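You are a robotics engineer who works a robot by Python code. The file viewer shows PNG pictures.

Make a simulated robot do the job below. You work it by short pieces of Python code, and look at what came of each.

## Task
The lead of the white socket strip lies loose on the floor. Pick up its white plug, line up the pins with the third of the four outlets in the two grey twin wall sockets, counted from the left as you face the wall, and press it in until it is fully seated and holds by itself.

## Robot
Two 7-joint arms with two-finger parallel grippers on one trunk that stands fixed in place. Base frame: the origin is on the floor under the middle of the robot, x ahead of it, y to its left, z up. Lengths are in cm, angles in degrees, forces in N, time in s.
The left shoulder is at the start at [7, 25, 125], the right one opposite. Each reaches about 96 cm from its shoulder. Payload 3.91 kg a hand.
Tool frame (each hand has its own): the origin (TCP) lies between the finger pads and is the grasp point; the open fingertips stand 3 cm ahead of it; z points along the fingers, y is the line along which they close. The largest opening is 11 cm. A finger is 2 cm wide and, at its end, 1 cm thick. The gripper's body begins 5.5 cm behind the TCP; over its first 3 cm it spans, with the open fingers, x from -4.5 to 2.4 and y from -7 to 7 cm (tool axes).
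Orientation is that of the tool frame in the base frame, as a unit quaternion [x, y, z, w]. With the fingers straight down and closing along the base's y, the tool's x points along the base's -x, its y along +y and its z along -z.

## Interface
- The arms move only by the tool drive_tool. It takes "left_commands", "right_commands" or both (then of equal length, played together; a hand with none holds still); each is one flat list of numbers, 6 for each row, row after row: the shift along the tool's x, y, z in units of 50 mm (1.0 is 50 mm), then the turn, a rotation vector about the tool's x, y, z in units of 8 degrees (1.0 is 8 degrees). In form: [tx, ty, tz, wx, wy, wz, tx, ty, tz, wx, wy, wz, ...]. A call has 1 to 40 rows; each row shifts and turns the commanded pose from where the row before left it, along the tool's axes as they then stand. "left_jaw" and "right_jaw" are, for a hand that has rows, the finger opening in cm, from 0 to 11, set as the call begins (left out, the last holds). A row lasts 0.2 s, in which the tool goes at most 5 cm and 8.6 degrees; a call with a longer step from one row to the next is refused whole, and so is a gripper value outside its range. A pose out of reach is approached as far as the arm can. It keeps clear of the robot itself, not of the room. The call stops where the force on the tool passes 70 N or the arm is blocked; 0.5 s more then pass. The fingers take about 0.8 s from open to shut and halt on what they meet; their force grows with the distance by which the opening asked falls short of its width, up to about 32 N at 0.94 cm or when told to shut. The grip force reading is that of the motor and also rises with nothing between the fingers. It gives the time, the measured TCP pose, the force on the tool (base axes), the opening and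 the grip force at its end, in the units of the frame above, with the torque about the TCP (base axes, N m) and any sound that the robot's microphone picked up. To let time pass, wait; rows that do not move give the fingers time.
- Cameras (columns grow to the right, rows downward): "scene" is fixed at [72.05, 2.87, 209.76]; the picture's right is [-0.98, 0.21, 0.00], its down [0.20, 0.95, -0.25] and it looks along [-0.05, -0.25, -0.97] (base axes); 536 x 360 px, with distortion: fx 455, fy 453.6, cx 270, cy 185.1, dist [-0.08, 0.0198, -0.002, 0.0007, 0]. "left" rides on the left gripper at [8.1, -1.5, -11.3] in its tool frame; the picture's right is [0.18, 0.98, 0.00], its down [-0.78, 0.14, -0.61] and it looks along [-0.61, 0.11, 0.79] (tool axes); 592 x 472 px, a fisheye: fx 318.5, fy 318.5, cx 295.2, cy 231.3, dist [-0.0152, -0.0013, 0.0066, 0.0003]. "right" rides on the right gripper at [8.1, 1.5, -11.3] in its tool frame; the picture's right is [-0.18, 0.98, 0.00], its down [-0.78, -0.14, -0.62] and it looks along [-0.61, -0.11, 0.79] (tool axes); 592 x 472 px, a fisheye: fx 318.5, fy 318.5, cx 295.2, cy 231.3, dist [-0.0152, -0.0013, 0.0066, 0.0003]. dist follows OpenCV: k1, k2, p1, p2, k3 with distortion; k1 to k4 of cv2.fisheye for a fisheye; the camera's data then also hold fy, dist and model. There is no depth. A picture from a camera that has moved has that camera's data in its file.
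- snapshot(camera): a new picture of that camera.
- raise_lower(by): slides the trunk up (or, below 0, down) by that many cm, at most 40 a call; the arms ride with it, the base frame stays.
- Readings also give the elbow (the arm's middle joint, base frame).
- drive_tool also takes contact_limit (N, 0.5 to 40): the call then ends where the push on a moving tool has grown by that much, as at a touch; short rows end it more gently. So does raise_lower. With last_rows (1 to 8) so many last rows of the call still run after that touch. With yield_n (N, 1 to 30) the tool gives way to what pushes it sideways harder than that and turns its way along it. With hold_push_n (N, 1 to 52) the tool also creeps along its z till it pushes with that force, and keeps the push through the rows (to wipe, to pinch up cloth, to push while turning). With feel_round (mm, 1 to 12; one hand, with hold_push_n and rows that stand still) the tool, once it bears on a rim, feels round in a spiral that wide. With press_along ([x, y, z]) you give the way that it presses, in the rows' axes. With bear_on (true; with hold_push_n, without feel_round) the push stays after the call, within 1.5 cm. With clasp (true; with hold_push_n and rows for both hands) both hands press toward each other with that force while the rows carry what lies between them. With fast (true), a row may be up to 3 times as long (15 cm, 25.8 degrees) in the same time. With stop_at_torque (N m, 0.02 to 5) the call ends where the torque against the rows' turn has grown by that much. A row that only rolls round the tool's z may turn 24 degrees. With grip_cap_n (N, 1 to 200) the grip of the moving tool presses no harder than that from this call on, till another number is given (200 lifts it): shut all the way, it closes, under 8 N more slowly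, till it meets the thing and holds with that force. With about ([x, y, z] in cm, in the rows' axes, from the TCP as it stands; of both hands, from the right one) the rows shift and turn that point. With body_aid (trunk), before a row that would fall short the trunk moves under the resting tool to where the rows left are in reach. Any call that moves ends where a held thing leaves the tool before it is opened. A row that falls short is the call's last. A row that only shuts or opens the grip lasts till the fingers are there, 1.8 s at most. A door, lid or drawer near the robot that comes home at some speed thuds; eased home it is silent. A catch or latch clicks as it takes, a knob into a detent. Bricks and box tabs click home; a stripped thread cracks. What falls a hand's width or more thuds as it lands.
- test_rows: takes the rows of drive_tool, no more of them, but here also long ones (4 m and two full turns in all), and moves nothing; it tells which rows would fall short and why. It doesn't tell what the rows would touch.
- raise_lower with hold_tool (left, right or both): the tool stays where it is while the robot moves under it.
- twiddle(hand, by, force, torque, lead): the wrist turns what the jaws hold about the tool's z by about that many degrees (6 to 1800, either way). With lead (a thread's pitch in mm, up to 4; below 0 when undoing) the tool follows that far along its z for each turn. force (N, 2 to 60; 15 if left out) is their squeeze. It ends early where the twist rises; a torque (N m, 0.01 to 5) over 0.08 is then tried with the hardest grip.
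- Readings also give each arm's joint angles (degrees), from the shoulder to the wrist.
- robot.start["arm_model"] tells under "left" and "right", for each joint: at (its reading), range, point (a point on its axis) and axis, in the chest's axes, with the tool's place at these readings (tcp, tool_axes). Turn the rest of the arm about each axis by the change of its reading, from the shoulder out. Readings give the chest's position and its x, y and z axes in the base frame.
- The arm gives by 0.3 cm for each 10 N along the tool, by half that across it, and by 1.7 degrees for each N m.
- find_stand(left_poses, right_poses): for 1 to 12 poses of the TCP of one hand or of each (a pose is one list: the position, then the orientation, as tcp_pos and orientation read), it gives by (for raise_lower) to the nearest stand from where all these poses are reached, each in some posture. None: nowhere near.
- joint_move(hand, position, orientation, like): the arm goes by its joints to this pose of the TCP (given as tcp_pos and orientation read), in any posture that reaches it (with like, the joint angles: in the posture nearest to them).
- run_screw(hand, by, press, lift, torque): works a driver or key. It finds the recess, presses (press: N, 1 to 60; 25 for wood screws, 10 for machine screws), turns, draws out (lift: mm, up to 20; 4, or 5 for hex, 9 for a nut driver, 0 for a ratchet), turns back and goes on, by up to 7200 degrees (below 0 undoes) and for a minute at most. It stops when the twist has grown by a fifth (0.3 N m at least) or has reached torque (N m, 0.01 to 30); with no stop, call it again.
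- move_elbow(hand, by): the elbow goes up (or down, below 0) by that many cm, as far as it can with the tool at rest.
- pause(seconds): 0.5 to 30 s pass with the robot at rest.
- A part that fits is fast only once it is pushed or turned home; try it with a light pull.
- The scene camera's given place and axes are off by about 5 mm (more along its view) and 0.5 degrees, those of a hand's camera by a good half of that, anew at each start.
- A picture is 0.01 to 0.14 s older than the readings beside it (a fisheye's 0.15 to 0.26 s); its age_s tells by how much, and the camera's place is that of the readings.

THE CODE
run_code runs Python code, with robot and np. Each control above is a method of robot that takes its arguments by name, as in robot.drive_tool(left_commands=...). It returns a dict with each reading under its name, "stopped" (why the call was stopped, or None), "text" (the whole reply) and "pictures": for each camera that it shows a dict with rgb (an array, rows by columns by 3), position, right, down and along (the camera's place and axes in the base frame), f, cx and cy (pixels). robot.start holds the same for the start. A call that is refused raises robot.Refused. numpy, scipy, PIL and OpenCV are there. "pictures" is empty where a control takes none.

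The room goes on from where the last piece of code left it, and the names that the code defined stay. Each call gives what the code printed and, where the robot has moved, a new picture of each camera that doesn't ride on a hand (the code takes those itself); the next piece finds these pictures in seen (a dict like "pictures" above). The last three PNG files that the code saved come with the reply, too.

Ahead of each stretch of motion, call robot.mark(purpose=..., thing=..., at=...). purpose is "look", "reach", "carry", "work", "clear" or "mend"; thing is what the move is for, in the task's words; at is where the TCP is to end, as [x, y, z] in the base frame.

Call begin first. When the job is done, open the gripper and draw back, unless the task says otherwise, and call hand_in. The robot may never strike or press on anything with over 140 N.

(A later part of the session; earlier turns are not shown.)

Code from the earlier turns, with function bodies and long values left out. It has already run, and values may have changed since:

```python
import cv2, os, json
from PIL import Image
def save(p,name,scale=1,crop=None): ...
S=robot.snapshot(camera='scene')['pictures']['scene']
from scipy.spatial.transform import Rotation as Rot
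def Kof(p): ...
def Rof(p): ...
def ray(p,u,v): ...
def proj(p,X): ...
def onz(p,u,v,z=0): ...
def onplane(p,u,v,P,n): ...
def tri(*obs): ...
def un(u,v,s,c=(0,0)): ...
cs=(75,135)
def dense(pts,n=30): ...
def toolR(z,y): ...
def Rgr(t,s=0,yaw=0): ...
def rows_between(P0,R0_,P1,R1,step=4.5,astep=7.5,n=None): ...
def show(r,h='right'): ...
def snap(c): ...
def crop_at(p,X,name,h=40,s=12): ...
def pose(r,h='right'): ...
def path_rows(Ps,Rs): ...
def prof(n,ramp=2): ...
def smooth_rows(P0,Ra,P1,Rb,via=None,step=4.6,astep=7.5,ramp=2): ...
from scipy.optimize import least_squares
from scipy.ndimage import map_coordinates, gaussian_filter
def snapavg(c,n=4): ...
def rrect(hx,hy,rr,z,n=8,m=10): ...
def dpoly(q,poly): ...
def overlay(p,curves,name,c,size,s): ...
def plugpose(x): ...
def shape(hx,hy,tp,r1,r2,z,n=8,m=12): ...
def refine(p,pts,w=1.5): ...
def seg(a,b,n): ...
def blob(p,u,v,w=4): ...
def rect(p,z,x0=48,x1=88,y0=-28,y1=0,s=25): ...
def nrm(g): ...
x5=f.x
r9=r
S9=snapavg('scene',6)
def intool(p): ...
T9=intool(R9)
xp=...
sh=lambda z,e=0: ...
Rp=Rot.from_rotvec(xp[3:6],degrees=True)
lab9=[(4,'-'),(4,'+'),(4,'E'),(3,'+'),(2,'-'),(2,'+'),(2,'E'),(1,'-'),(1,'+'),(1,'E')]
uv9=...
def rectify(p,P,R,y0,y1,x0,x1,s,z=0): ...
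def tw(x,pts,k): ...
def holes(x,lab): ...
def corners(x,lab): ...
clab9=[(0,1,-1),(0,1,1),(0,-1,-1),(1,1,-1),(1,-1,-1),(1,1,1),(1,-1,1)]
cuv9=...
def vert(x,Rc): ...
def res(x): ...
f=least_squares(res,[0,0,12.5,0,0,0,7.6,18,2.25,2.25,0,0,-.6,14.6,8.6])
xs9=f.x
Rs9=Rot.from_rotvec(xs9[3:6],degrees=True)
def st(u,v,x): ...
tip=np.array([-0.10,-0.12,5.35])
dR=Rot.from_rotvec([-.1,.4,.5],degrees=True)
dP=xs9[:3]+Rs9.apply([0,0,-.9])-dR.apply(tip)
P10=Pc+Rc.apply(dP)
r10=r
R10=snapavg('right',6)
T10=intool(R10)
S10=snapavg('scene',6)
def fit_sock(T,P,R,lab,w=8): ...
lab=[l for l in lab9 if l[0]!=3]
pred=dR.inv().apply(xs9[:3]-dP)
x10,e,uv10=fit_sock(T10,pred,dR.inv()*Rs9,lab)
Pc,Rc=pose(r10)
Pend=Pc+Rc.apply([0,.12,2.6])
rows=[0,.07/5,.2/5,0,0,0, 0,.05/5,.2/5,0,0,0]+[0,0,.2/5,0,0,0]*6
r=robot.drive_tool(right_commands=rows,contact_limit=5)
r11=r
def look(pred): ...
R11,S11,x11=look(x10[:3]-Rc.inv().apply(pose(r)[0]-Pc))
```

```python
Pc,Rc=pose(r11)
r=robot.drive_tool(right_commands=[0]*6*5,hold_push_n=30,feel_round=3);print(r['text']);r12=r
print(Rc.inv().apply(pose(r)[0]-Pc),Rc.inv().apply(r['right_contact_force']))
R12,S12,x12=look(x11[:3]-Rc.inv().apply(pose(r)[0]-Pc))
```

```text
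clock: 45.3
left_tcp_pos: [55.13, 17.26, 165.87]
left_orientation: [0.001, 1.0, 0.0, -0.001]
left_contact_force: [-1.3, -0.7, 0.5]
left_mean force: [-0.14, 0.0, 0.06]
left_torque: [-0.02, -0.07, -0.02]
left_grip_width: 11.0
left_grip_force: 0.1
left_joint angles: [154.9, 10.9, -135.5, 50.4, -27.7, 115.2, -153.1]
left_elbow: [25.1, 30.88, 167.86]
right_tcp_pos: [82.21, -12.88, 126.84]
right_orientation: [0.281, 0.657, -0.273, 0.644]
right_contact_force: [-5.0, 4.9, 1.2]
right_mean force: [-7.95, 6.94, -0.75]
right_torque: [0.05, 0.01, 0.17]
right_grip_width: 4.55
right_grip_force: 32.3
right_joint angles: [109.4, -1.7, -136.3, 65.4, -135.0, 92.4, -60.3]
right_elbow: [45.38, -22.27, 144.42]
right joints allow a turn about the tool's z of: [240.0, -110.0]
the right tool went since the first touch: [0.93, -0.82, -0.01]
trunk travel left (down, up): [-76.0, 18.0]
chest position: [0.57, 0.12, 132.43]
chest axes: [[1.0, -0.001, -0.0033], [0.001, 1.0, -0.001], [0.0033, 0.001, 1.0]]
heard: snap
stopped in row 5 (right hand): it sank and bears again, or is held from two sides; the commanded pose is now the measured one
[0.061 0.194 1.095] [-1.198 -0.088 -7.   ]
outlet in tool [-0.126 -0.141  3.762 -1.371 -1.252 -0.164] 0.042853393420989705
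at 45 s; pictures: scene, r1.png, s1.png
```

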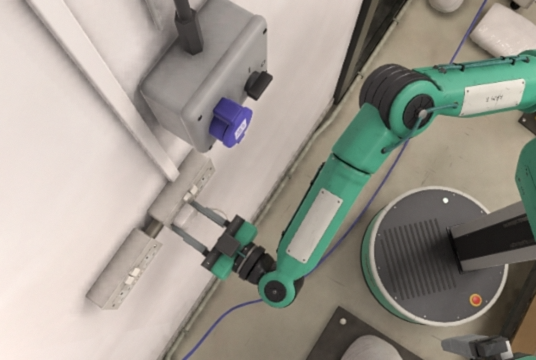

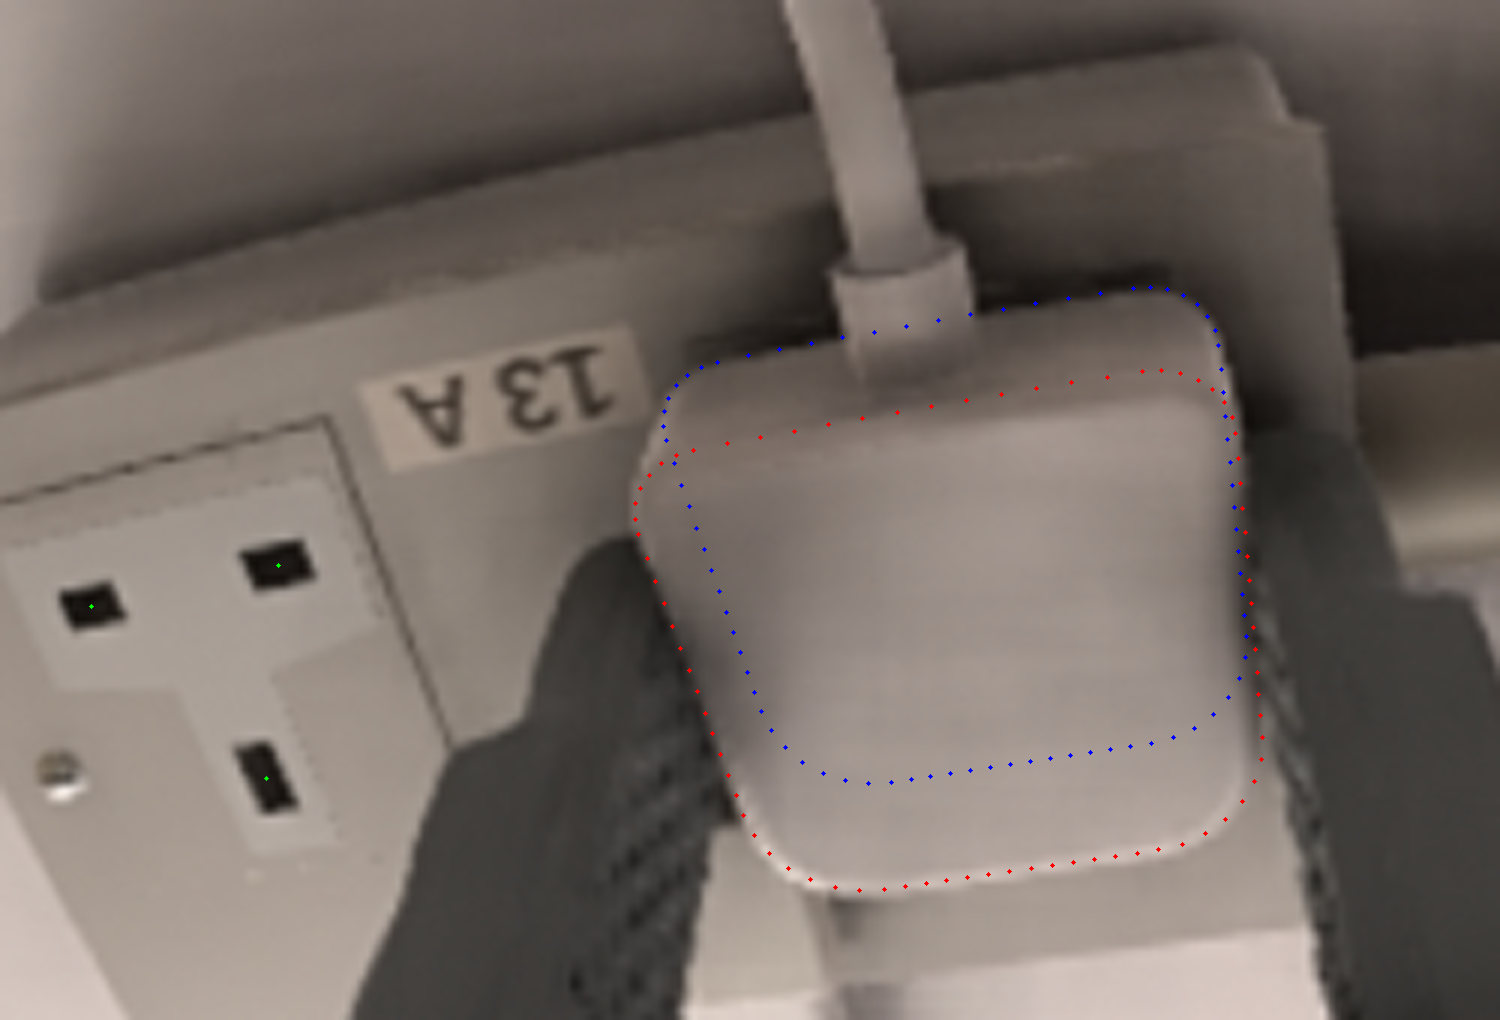

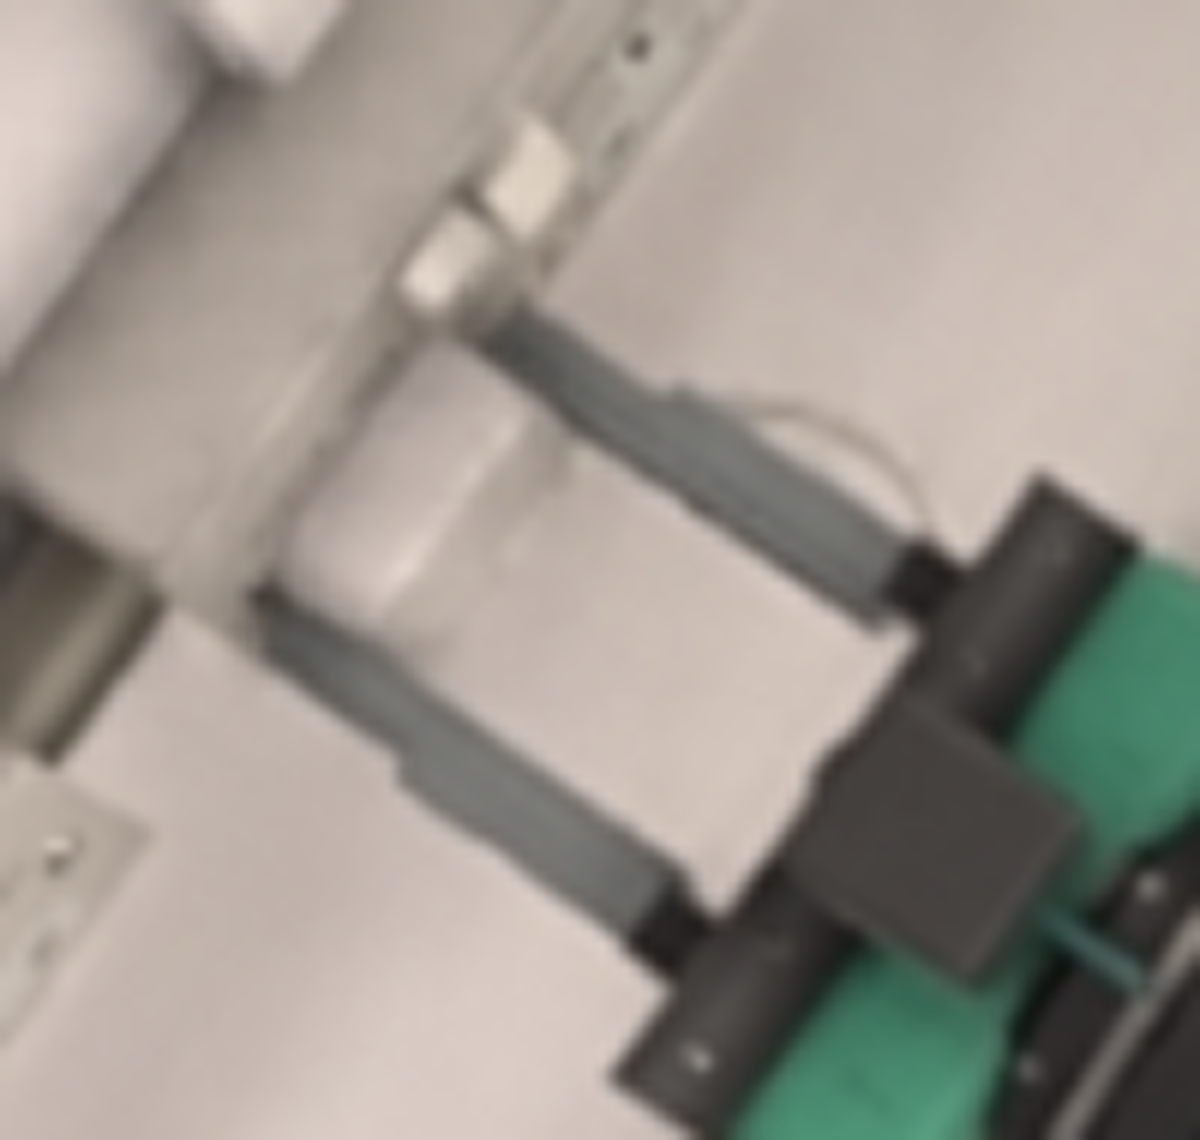

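```python
Pc,Rc=pose(r12)
robot.mark(purpose='work',thing='white plug, pressed home',at=[float(v) for v in Pc+Rc.apply([0,0,.2])])
r=robot.drive_tool(right_commands=[0,0,0,-.3/8,-.25/8,0]*3+[0]*6*7,hold_push_n=44,about=[0,0,3.6]);show(r);r13=r;print([l for l in r['text'].split('\n') if 'heard' in l])
print(Rc.inv().apply(pose(r)[0]-Pc),Rc.inv().apply(r['right_contact_force']))
R13,S13,x13=look(x12[:3])
```

```text
stopped: None | clock 47.6
  right_tcp_pos [82.74, -13.49, 126.91]
  right_orientation [0.273, 0.657, -0.272, 0.647]
  right_contact_force [-38.3, 21.0, 2.4]
  right_mean force [-34.82, 19.55, 2.64]
  right_torque [0.06, 0.23, -0.06]
  right_grip_width 4.55
  right_grip_force 32.0
  right_joint angles [108.5, -1.1, -137.2, 63.8, -136.0, 89.8, -60.9]
  right_elbow [45.15, -22.95, 143.7]
  right joints allow a turn about the tool's z of [240.0, -110.0]
  trunk travel left (down, up) [-76.0, 18.0]
  chest position [-0.35, 0.65, 132.53]
[]
[-0.087 -0.04   0.805] [ -1.552 -13.052 -41.724]
outlet in tool [-0.126 -0.158  3.087 -0.409 -0.707  0.297] 0.04329935495375249
at 48 s; pictures: scene, r1.png, s1.png
```

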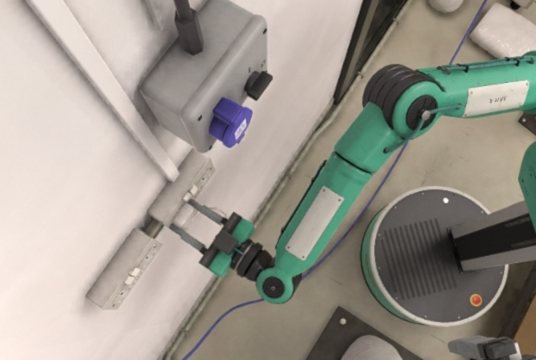

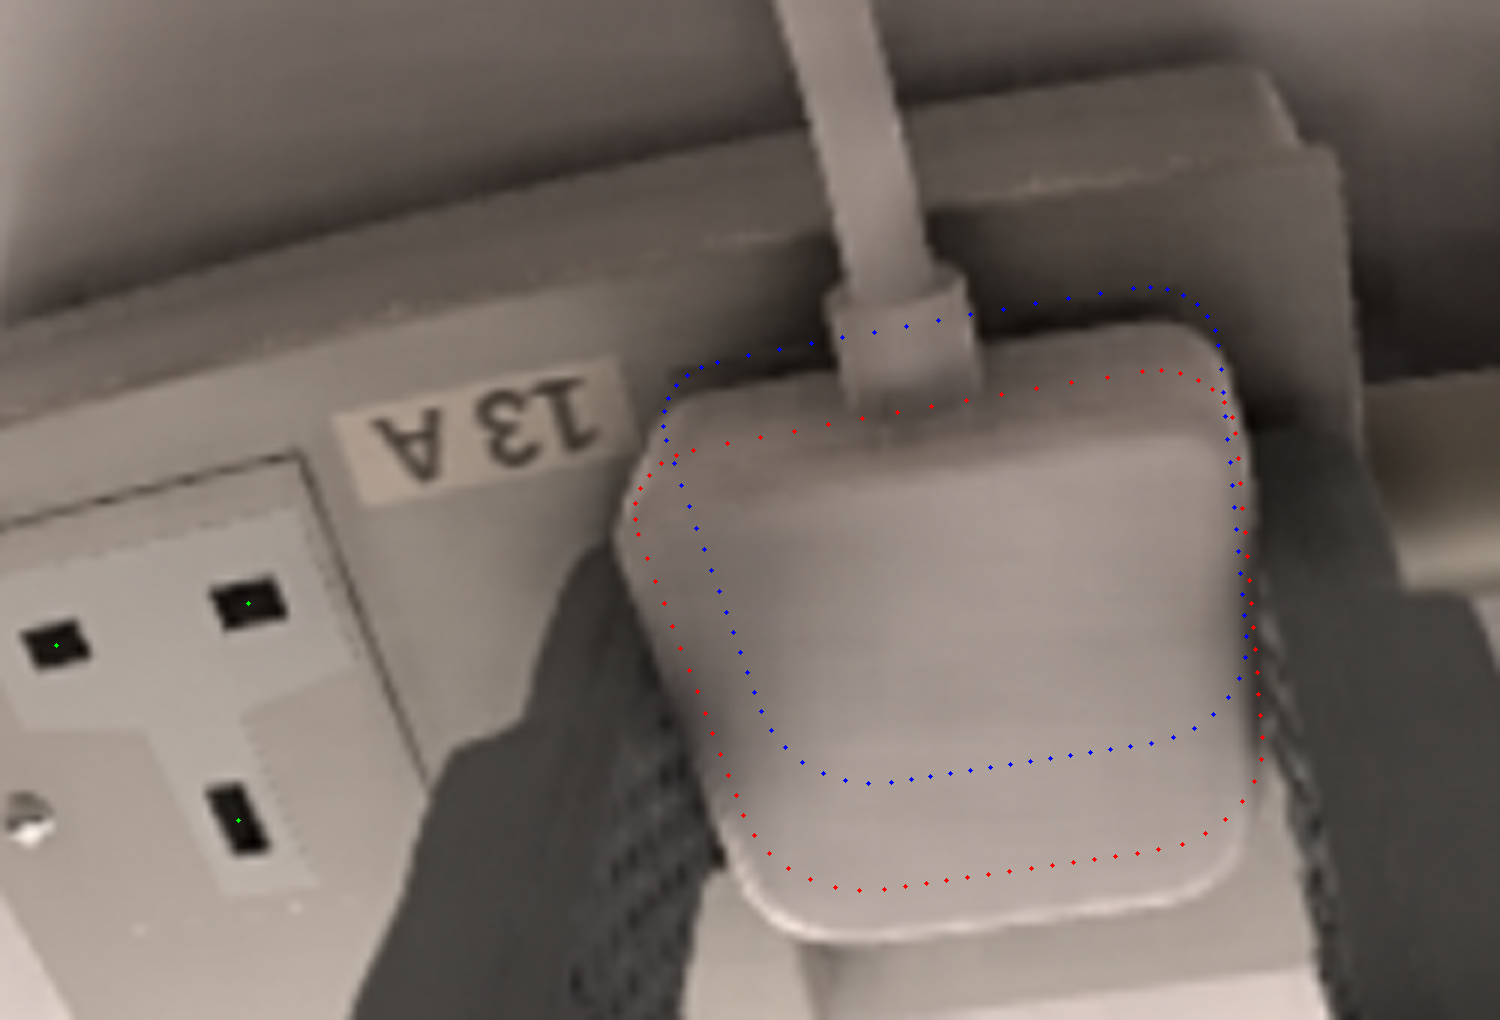

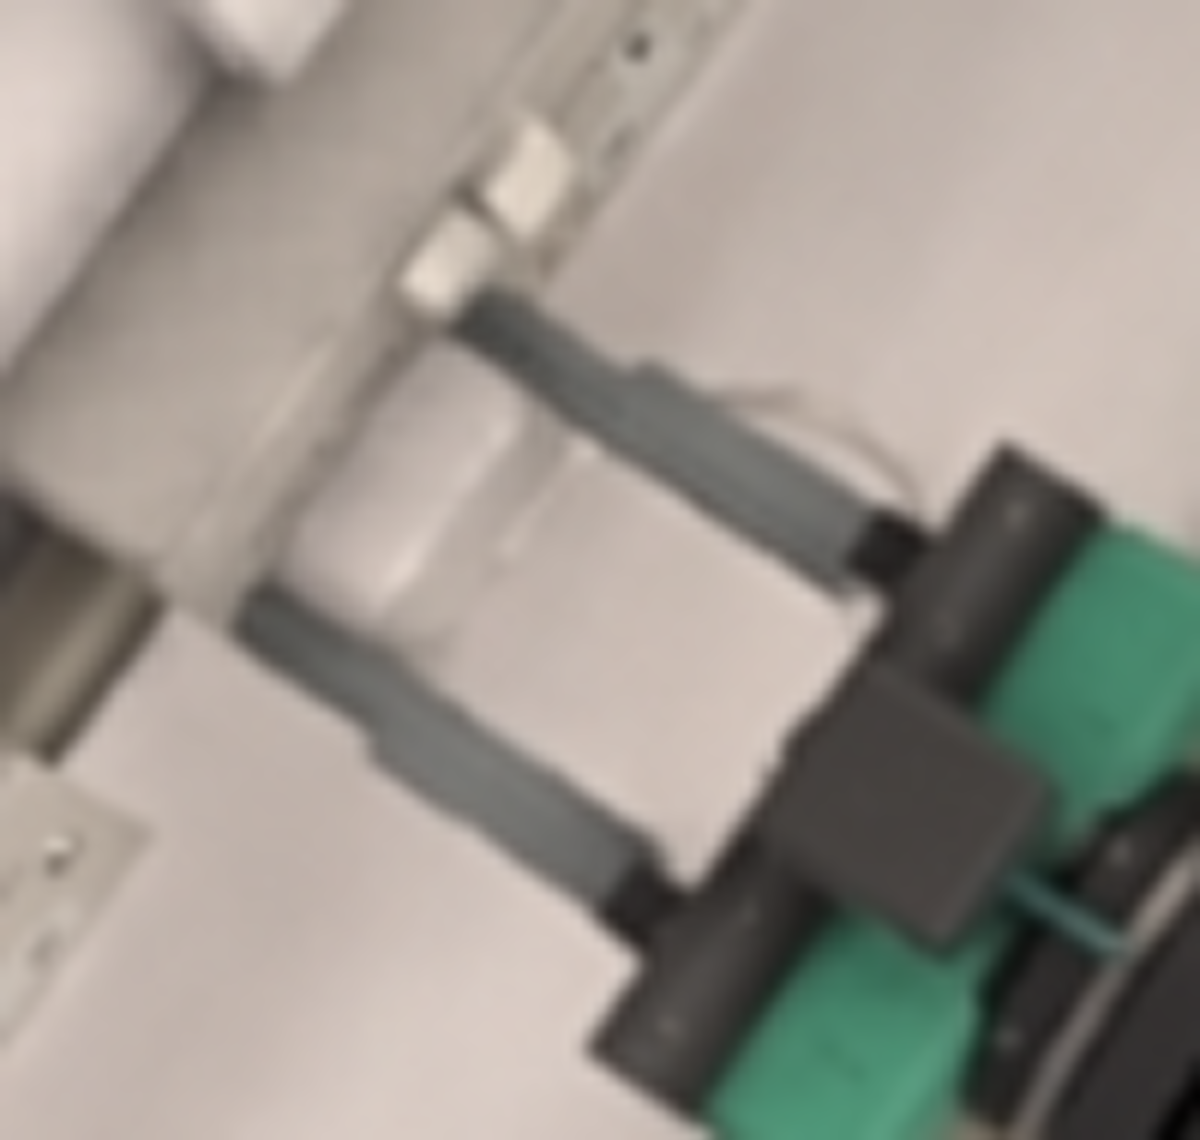

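```python
# socket pose in the scene camera (plate corners + holes), model from the hand camera
clabS=[(0,1,-1),(0,-1,-1),(0,1,1),(1,1,-1),(1,1,1),(1,-1,1)]
cuvS=np.array([un(*q,7,cs) for q in [(983,247),(945,160),(684,673),(616,767),(299,1222),(192,1222)]])
labS=[(4,'E'),(3,'E'),(3,'+'),(2,'E'),(2,'-'),(1,'E')]
uvS=np.array([blob(S,*un(*q,7,cs),2) for q in [(897,307),(732,541),(724,596),(504,859),(550,835),(327,1110)]])
Rsw=pose(r9)[1]*Rs9
def res(x):
    R=Rsw*Rot.from_rotvec(x[3:],degrees=True)
    return np.r_[(proj(S,x[:3]+R.apply(holes(xs9,labS)))-uvS).ravel(),.6*(proj(S,x[:3]+R.apply(corners(xs9,clabS)))-cuvS).ravel(),x[3:]*.5]
f=least_squares(res,[84.8,-15.9,127,0,0,0]);print(f.x,f.fun.std());Ps=f.x[:3];Rs_=Rsw*Rot.from_rotvec(f.x[3:],degrees=True)
zz=np.arange(-6,1.01,.02)
def profl(p,x,ys):
    g=p['fl'].mean(2);return np.mean([map_coordinates(g,proj(p,Ps+Rs_.apply(np.c_[np.full(zz.size,x),np.full(zz.size,y),zz]))[:,::-1].T,order=3) for y in ys],0)
def edge(pr,a,b,sg):
    d=np.gradient(gaussian_filter(pr,2))*sg;m=(zz>a)&(zz<b);return round(zz[m][np.argmax(d[m])],2)
for nm,p,xo in (('S10',S10,x10),('S11',S11,x11),('S12',S12,x12),('S13',S13,x12)):
    off=xo[2]-x12[2];pr=profl(p,-2.2,np.linspace(-1.2,1.2,25))
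    print(nm,'travel left',round(off,2),'front',edge(pr,-off-.6,-off+.4,-1),'back',edge(pr,-off-2.7,-off-1.6,1))
Y,Z=np.meshgrid(np.arange(6,-6,-1/50),np.arange(2.5,-5.5,-1/50));ims=[]
for p in (S,S10,S12,S13):
    uv=proj(p,Ps+Rs_.apply(np.c_[np.full(Y.size,-2.2),Y.ravel(),Z.ravel()])).astype(np.float32)
    im=cv2.remap(p['rgb'],uv[:,0].reshape(Y.shape),uv[:,1].reshape(Y.shape),cv2.INTER_CUBIC);im[125,::4]=(255,0,0);ims.append(im)
Image.fromarray(np.vstack([np.hstack(ims[:2]),np.hstack(ims[2:])])).save('rect.png')
ims=[rectify(intool(p),x[:3],Rot.from_rotvec(x[3:],degrees=True),-11,4,-2,4.5,80) for p,x in ((R12,x12),(R13,x13))]
Image.fromarray((255*(np.vstack(ims)/255.)**.6).astype(np.uint8)).save('rect2.png')
```

```text
[ 85.172 -16.804 126.081   0.021   0.11    0.17 ] 0.2180286661567795
S10 travel left 2.39 front -2.5 back -4.52
S11 travel left 1.25 front -1.32 back -3.4
S12 travel left 0.0 front -0.36 back -2.3
S13 travel left 0.0 front -0.36 back -2.28
at 48 s; pictures: rect.png, rect2.png
```

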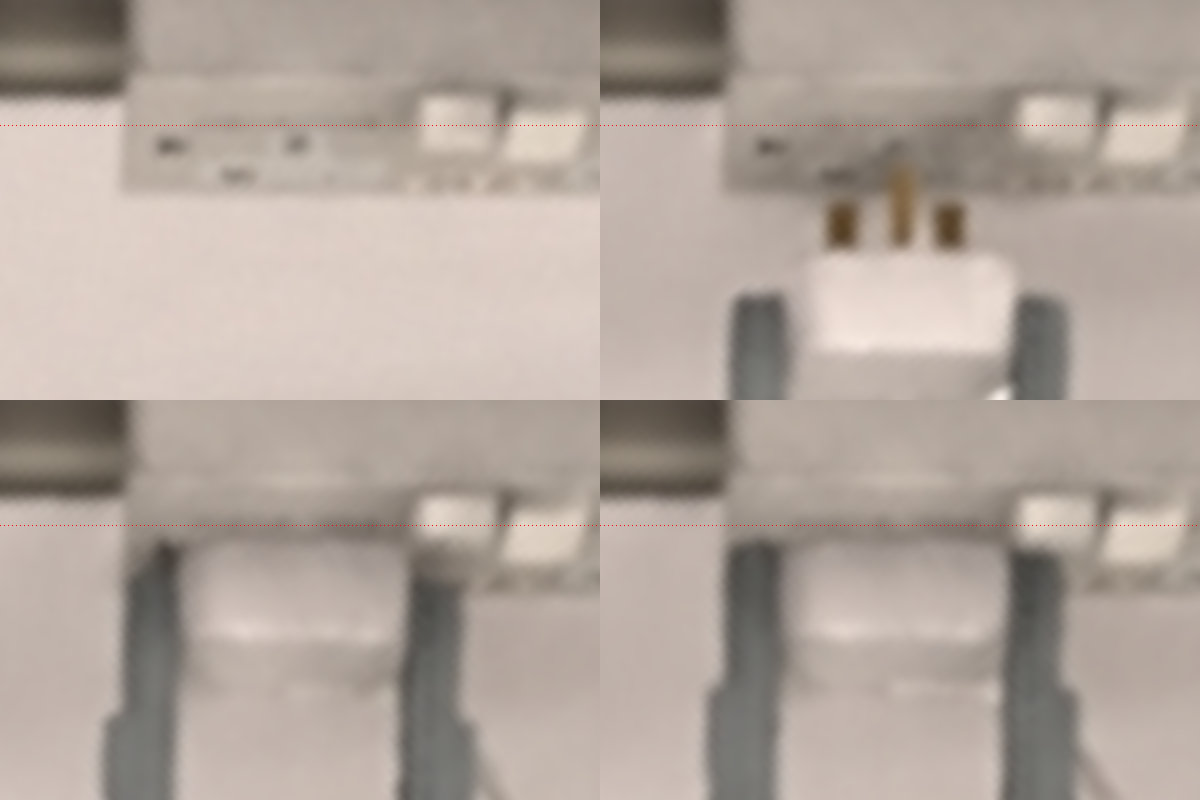

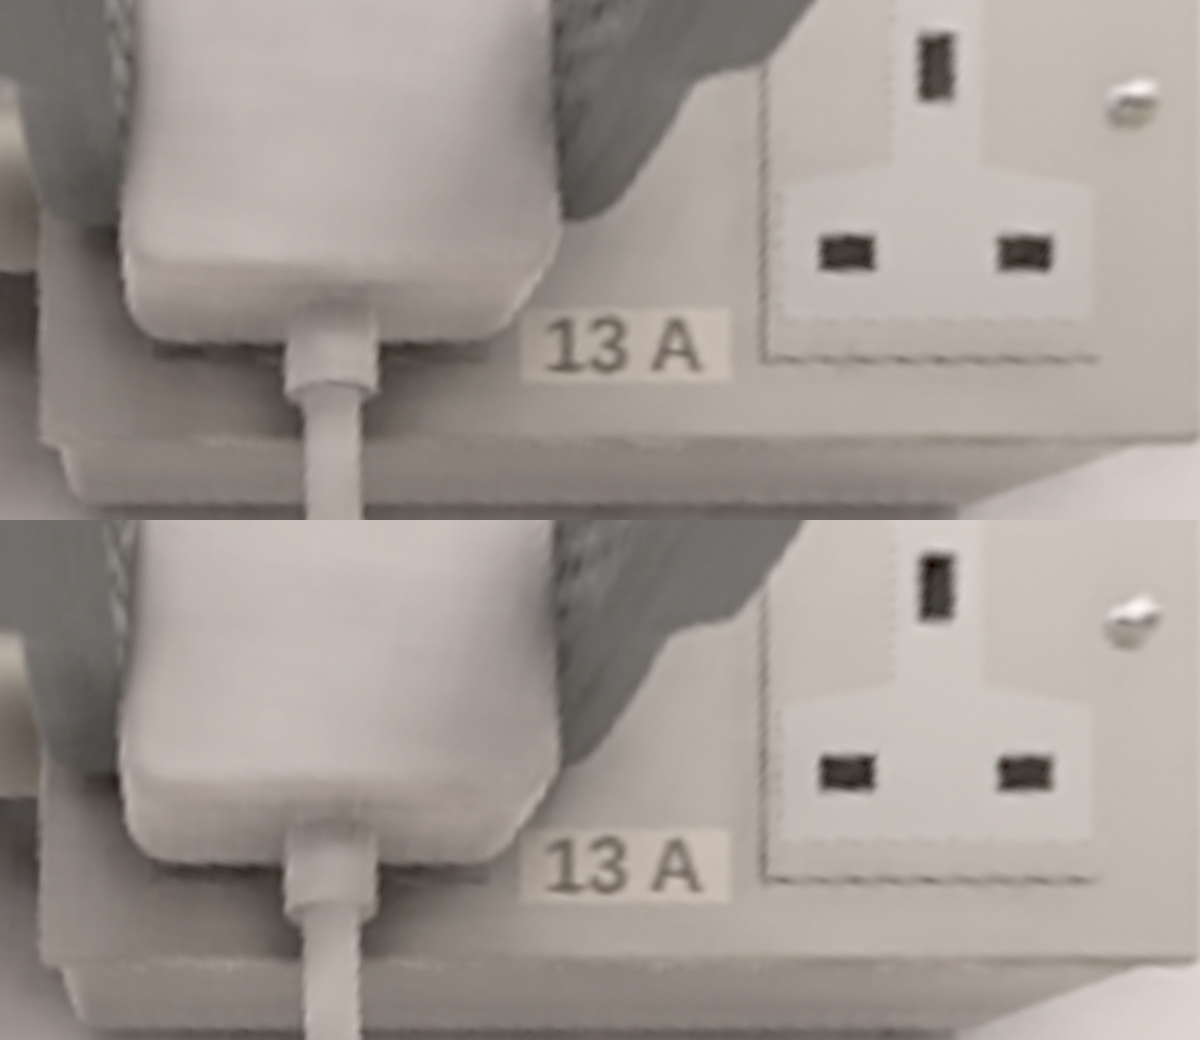

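```python
r=robot.pause(seconds=0.5);show(r);r14=r
print(pose(r)[1].inv().apply(r['right_mean force']))
```

```text
stopped: None | clock 48.1
  right_tcp_pos [82.74, -13.49, 126.91]
  right_orientation [0.274, 0.657, -0.273, 0.647]
  right_contact_force [-38.0, 22.1, 2.2]
  right_mean force [-38.94, 21.89, 2.12]
  right_torque [0.1, 0.28, -0.06]
  right_grip_width 4.55
  right_grip_force 32.1
  right_joint angles [108.5, -1.1, -137.2, 63.8, -136.0, 89.8, -60.9]
  right_elbow [45.15, -22.95, 143.7]
  trunk travel left (down, up) [-76.0, 18.0]
  chest position [-0.34, 0.66, 132.53]
[ -1.485 -12.449 -42.928]
at 48 s; pictures: scene
```

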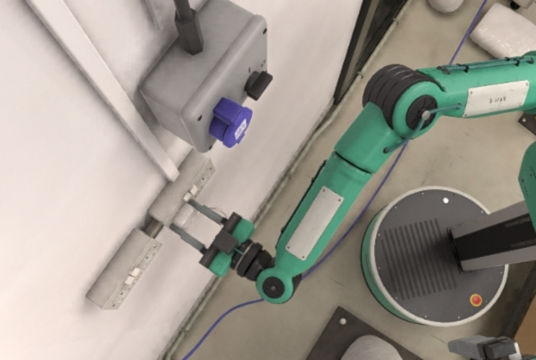

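```python
robot.mark(purpose='work',thing='white plug, light test pull',at=[82.7,-13.4,126.9])
fz=-42.9;d=.3;k=33.
for i in range(6):
    n=max(1,int(np.ceil(d/.4)))
    r=robot.drive_tool(right_commands=[0,0,-d/n/5,0,0,0]*n+[0]*12)
    F=pose(r)[1].inv().apply(r['right_contact_force']);print(round(d,2),F,pose(r)[1].inv().apply(r.get('right_mean force',[0,0,0])),r['right_tcp_pos'],r['stopped'],[l for l in r['text'].split('\n') if 'heard' in l])
    k=float(np.clip((F[2]-fz)/d,20,40));fz=F[2]
    if fz>2.8 or r['stopped']: break
    d=float(np.clip((4-fz)/k,.08,1.3))
r15=r;R15,S15,x15=look(x13[:3])
pr=profl(S15,-2.2,np.linspace(-1.2,1.2,25));print('front',edge(pr,-.6,.4,-1),'back',edge(pr,-2.7,-1.6,1))
```

```text
0.3 [ -1.922  -9.943 -39.531] [ -2.457 -10.102 -39.821] [82.74, -13.5, 126.91] None []
1.3 [ -2.963  -8.505 -16.615] [ -3.802  -6.819 -18.273] [82.74, -13.49, 126.9] None []
1.03 [-2.903  0.489  0.181] [-3.544 -0.098  0.412] [82.74, -13.49, 126.89] None []
0.19 [-3.729  1.012  3.213] [-5.172  0.942  3.625] [82.74, -13.48, 126.89] None []
outlet in tool [-0.131 -0.151  3.096 -0.493 -0.49   0.188] 0.049848882388401856
front -0.38 back -2.32
at 53 s; pictures: scene, r1.png, s1.png
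```

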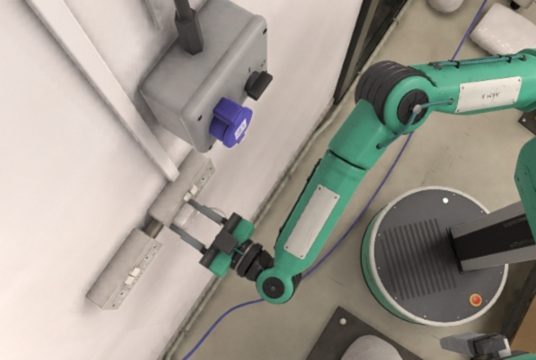

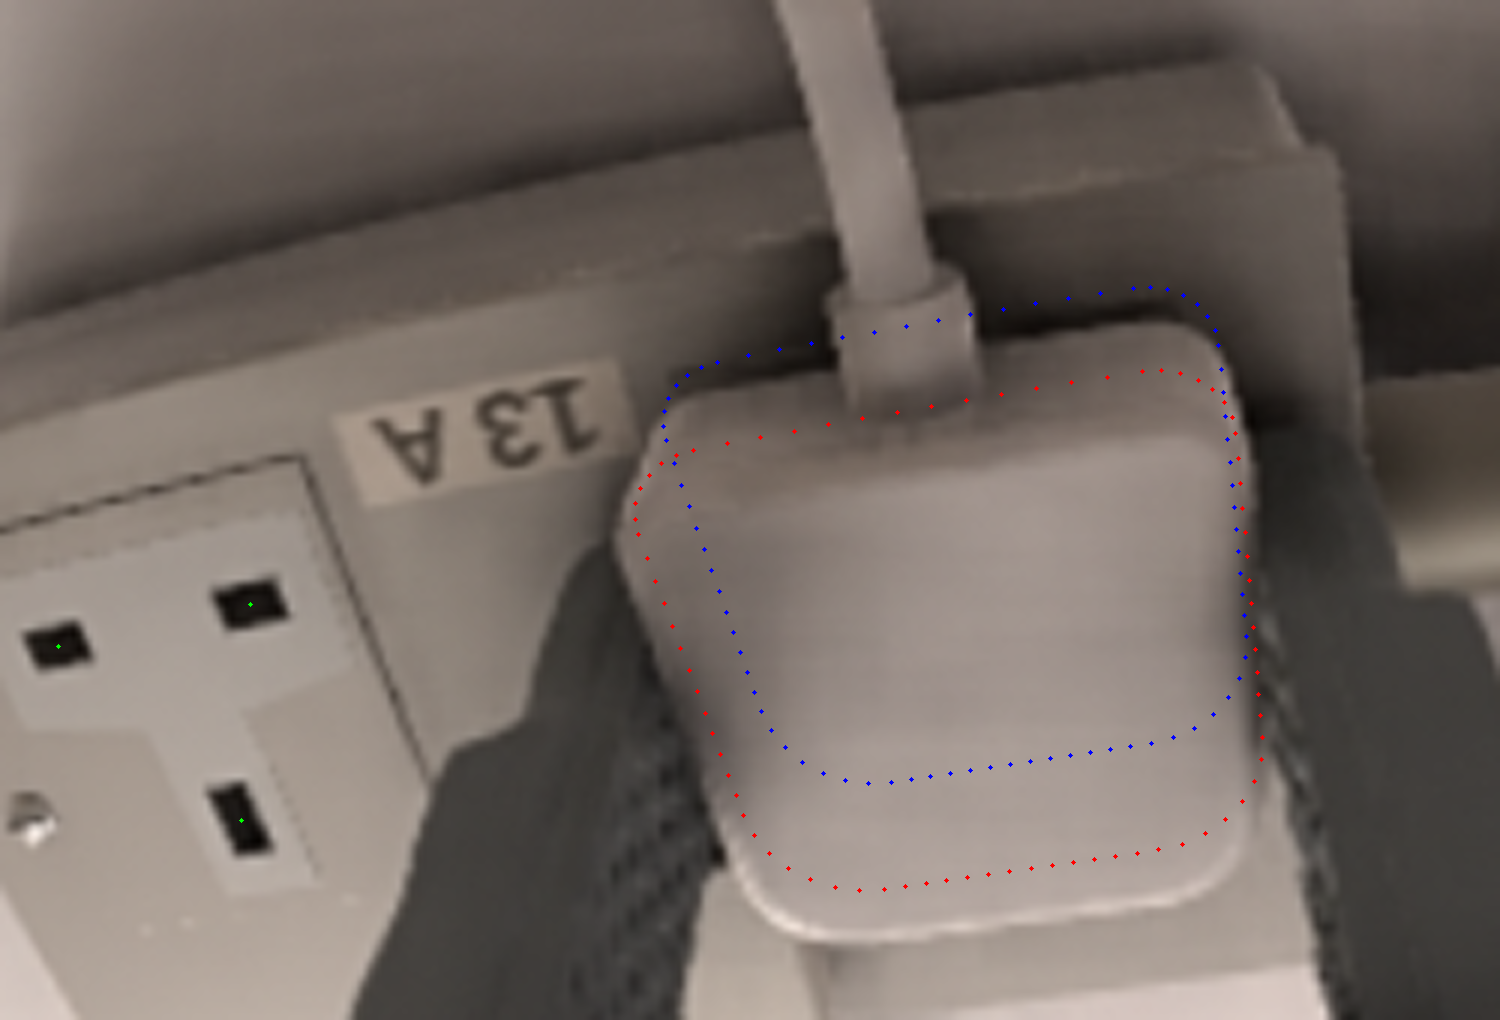

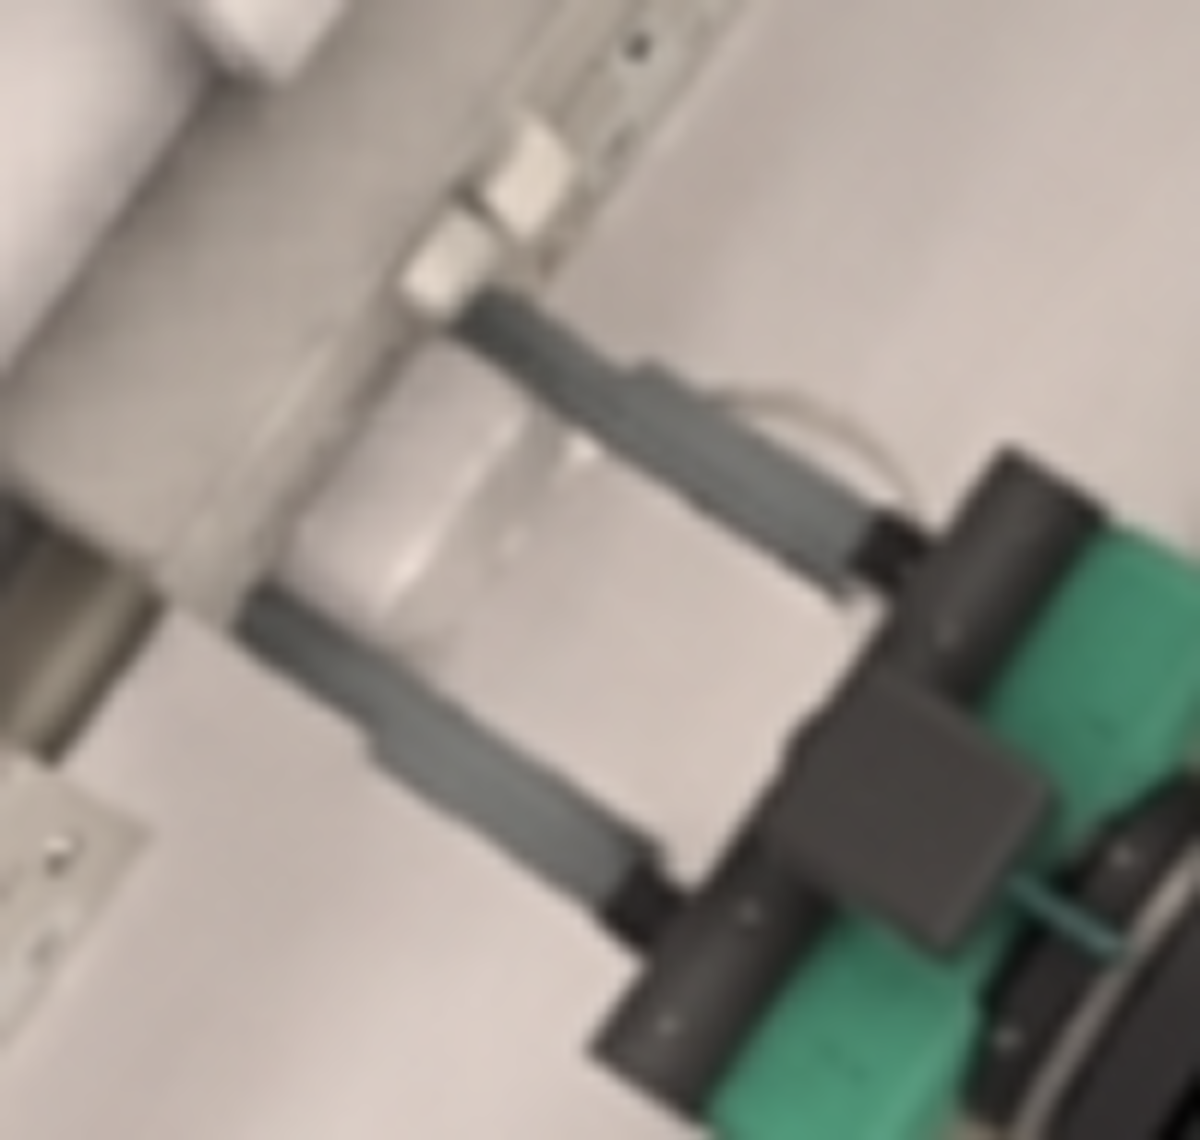

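```python
Pc,Rc=pose(r15);Pb=Pc+Rc.apply([0,0,-14])
rows=[0]*12+smooth_rows(Pc,Rc,Pb,Rc,step=3.2,ramp=2)
t=robot.test_rows(right_commands=rows)['text'];print(t)
robot.mark(purpose='clear',thing='white plug',at=[float(v) for v in Pb])
r=robot.drive_tool(right_commands=rows,right_jaw=7.5);show(r);r16=r;print([l for l in r['text'].split('\n') if 'heard' in l])
R16=snapavg('right',6);S16=snapavg('scene',6);T16=intool(R16)
x16,e,uv=fit_sock(T16,x15[:3]+[0,0,14.1],Rot.from_rotvec(x15[3:],degrees=True),lab,6);x16,e,uv=fit_sock(T16,x16[:3],Rot.from_rotvec(x16[3:],degrees=True),lab,6);print(x16,e)
pr=profl(S16,-2.2,np.linspace(-1.2,1.2,25));print('front',edge(pr,-.6,.4,-1),'back',edge(pr,-2.7,-1.6,1))
save(R16,'r1.png',4,(150,40,520,240));save(S16,'s1.png',6,(130,140,350,340))
```

```text
every row is in reach
stopped: None | clock 56.4
  right_tcp_pos [72.7, -3.16, 126.82]
  right_orientation [0.278, 0.655, -0.273, 0.647]
  right_contact_force [0.0, 0.3, 1.2]
  right_torque [-0.03, -0.02, 0.0]
  right_grip_width 7.53
  right_grip_force 0.1
  right_joint angles [111.6, -7.6, -129.8, 76.4, -131.5, 107.4, -55.8]
  right_elbow [44.13, -18.01, 145.97]
  right joints allow a turn about the tool's z of [240.0, -120.0]
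  trunk travel left (down, up) [-76.0, 18.0]
  chest position [0.55, 0.23, 132.43]
[]
[-0.343 -0.176 17.481 -0.707 -0.428  0.   ] 0.04792468446169981
front -0.38 back -2.36
at 56 s; pictures: scene, r1.png, s1.png
```

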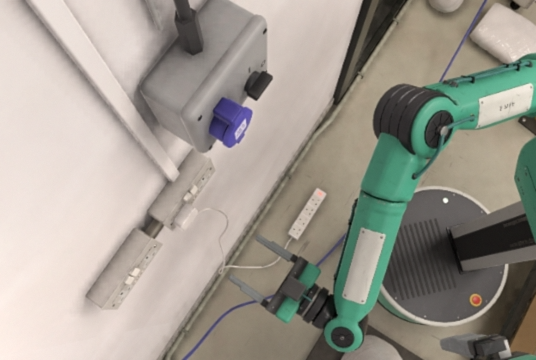

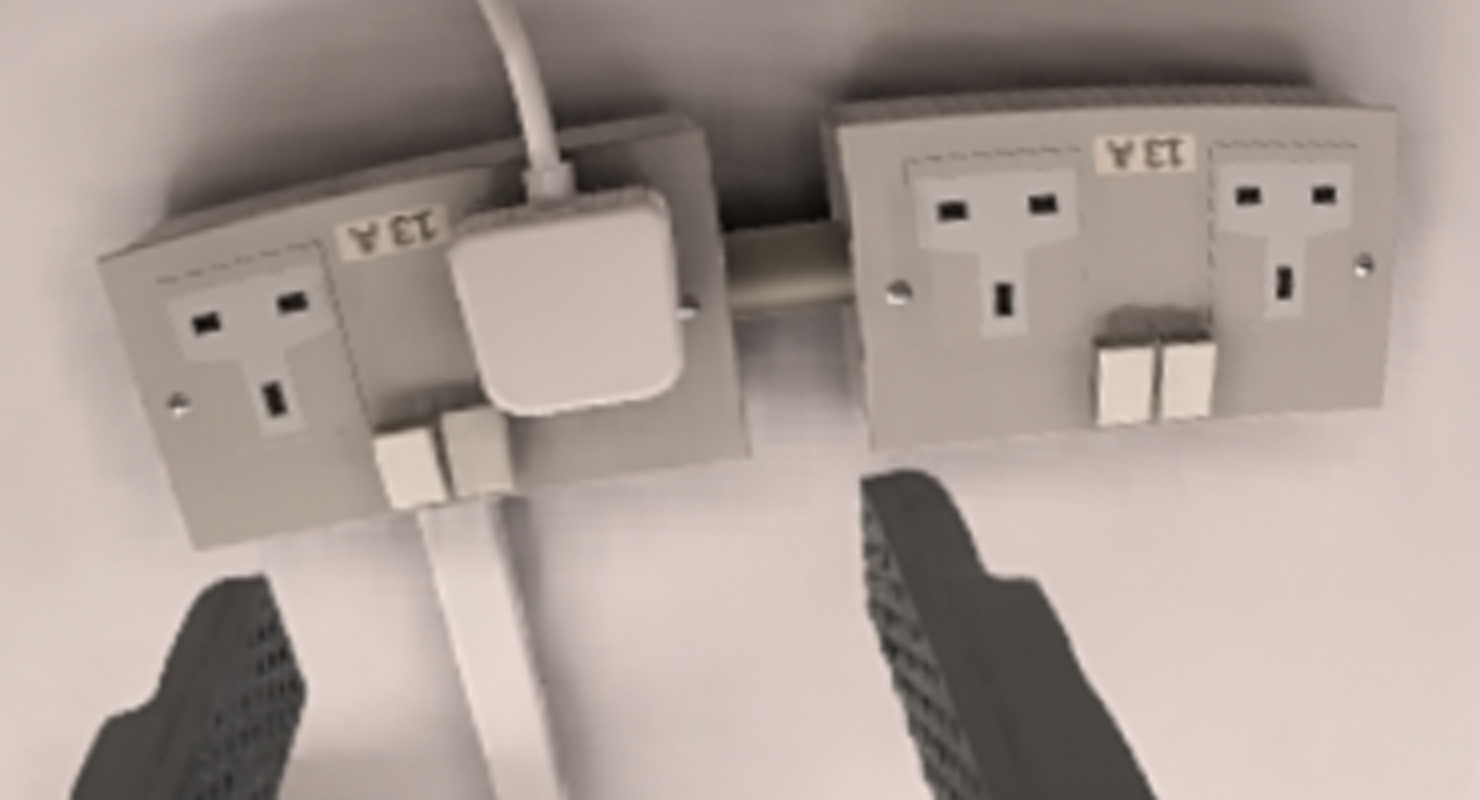

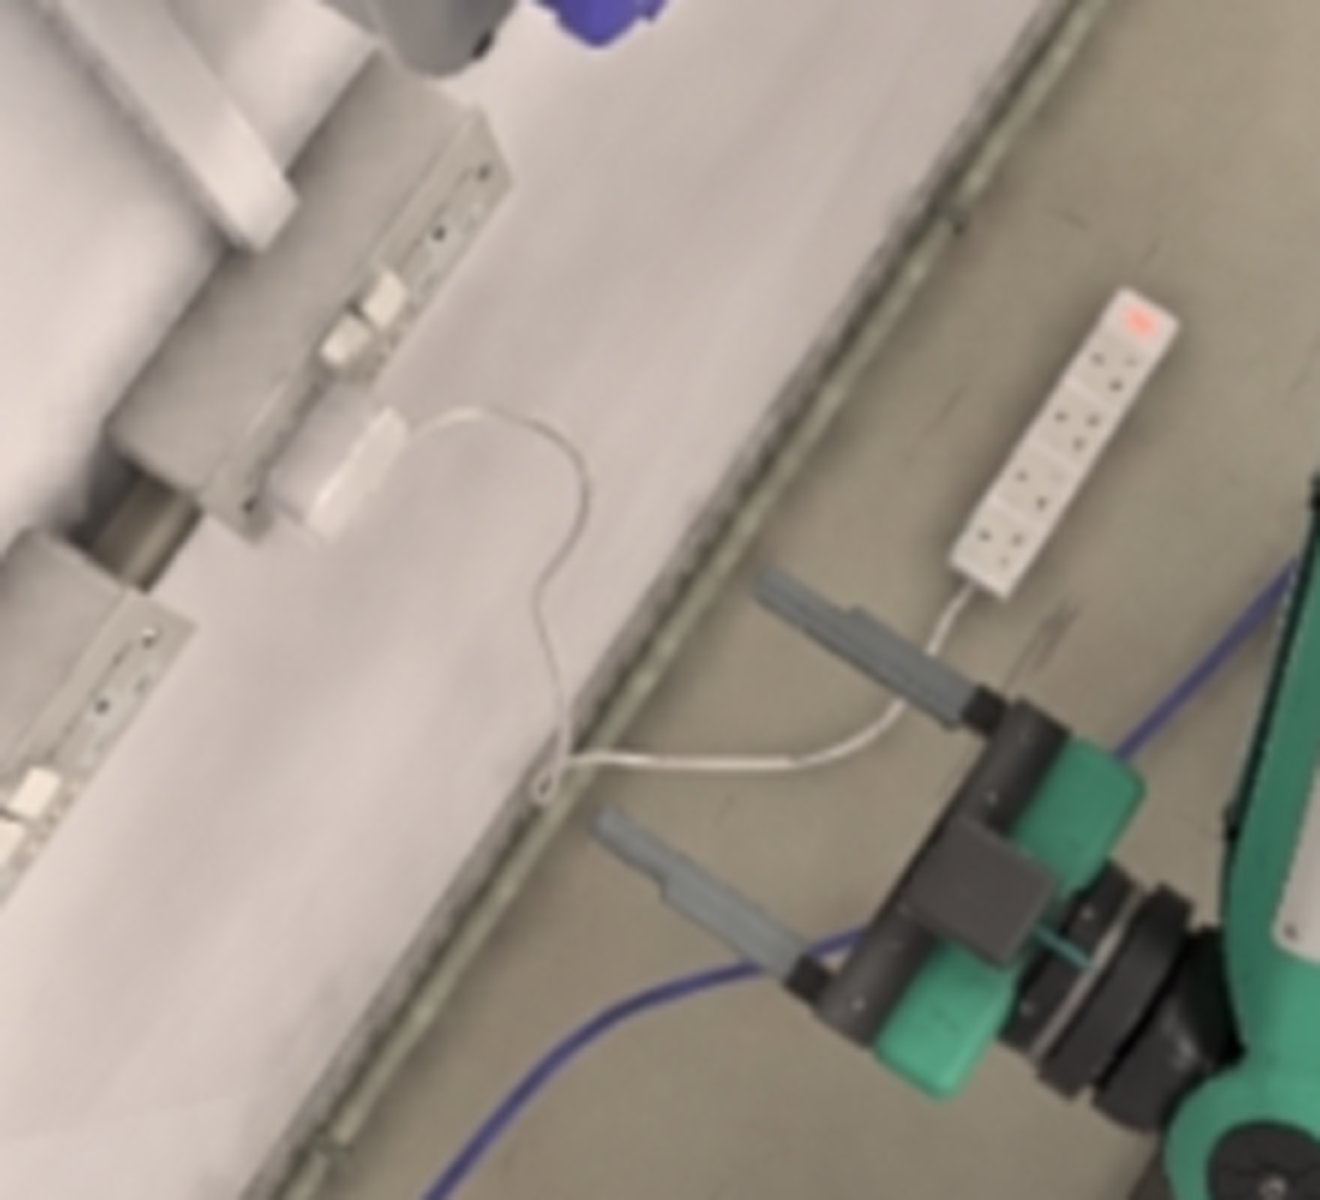

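```python
out=[]
for p,x in ((R12,x12),(R13,x13),(R15,x15),(R16,x16)):
    T=intool(p);R=Rot.from_rotvec(x[3:],degrees=True);g=p['fl'].mean(2);xx=np.arange(2.0,2.6,.005)
    pr=np.mean([map_coordinates(g,proj(T,x[:3]+R.apply(np.c_[xx,np.full(xx.size,y),0*xx]))[:,::-1].T,order=3) for y in np.r_[np.linspace(-1.6,-.8,15),np.linspace(.8,1.6,15)]],0)
    e=xx[np.argmin(np.gradient(pr))];c=R.inv().apply(T['position']-x[:3]);out.append((e,(c[0]-e)/-c[2]));print(out[-1])
print('height of the front edge over the plate',(out[3][0]-out[2][0])/(out[2][1]-out[3][1]))
Image.fromarray(rectify(T16,x16[:3],Rot.from_rotvec(x16[3:],degrees=True),-13,23,-6,7,42)).save('rect.png')
Image.fromarray(cv2.resize(np.hstack([S['rgb'][60:330,80:340],S16['rgb'][60:330,80:340]]),None,fx=3,fy=3,interpolation=cv2.INTER_CUBIC)).save('cmp.png')
```

```text
(np.float64(2.2699999999999942), np.float64(0.369853243412218))
(np.float64(2.289999999999994), np.float64(0.39838903164636175))
(np.float64(2.2949999999999937), np.float64(0.4026243649390726))
(np.float64(2.3499999999999925), np.float64(0.20397109419443082))
height of the front edge over the plate 0.2768643063053233
at 56 s; pictures: rect.png, cmp.png
```

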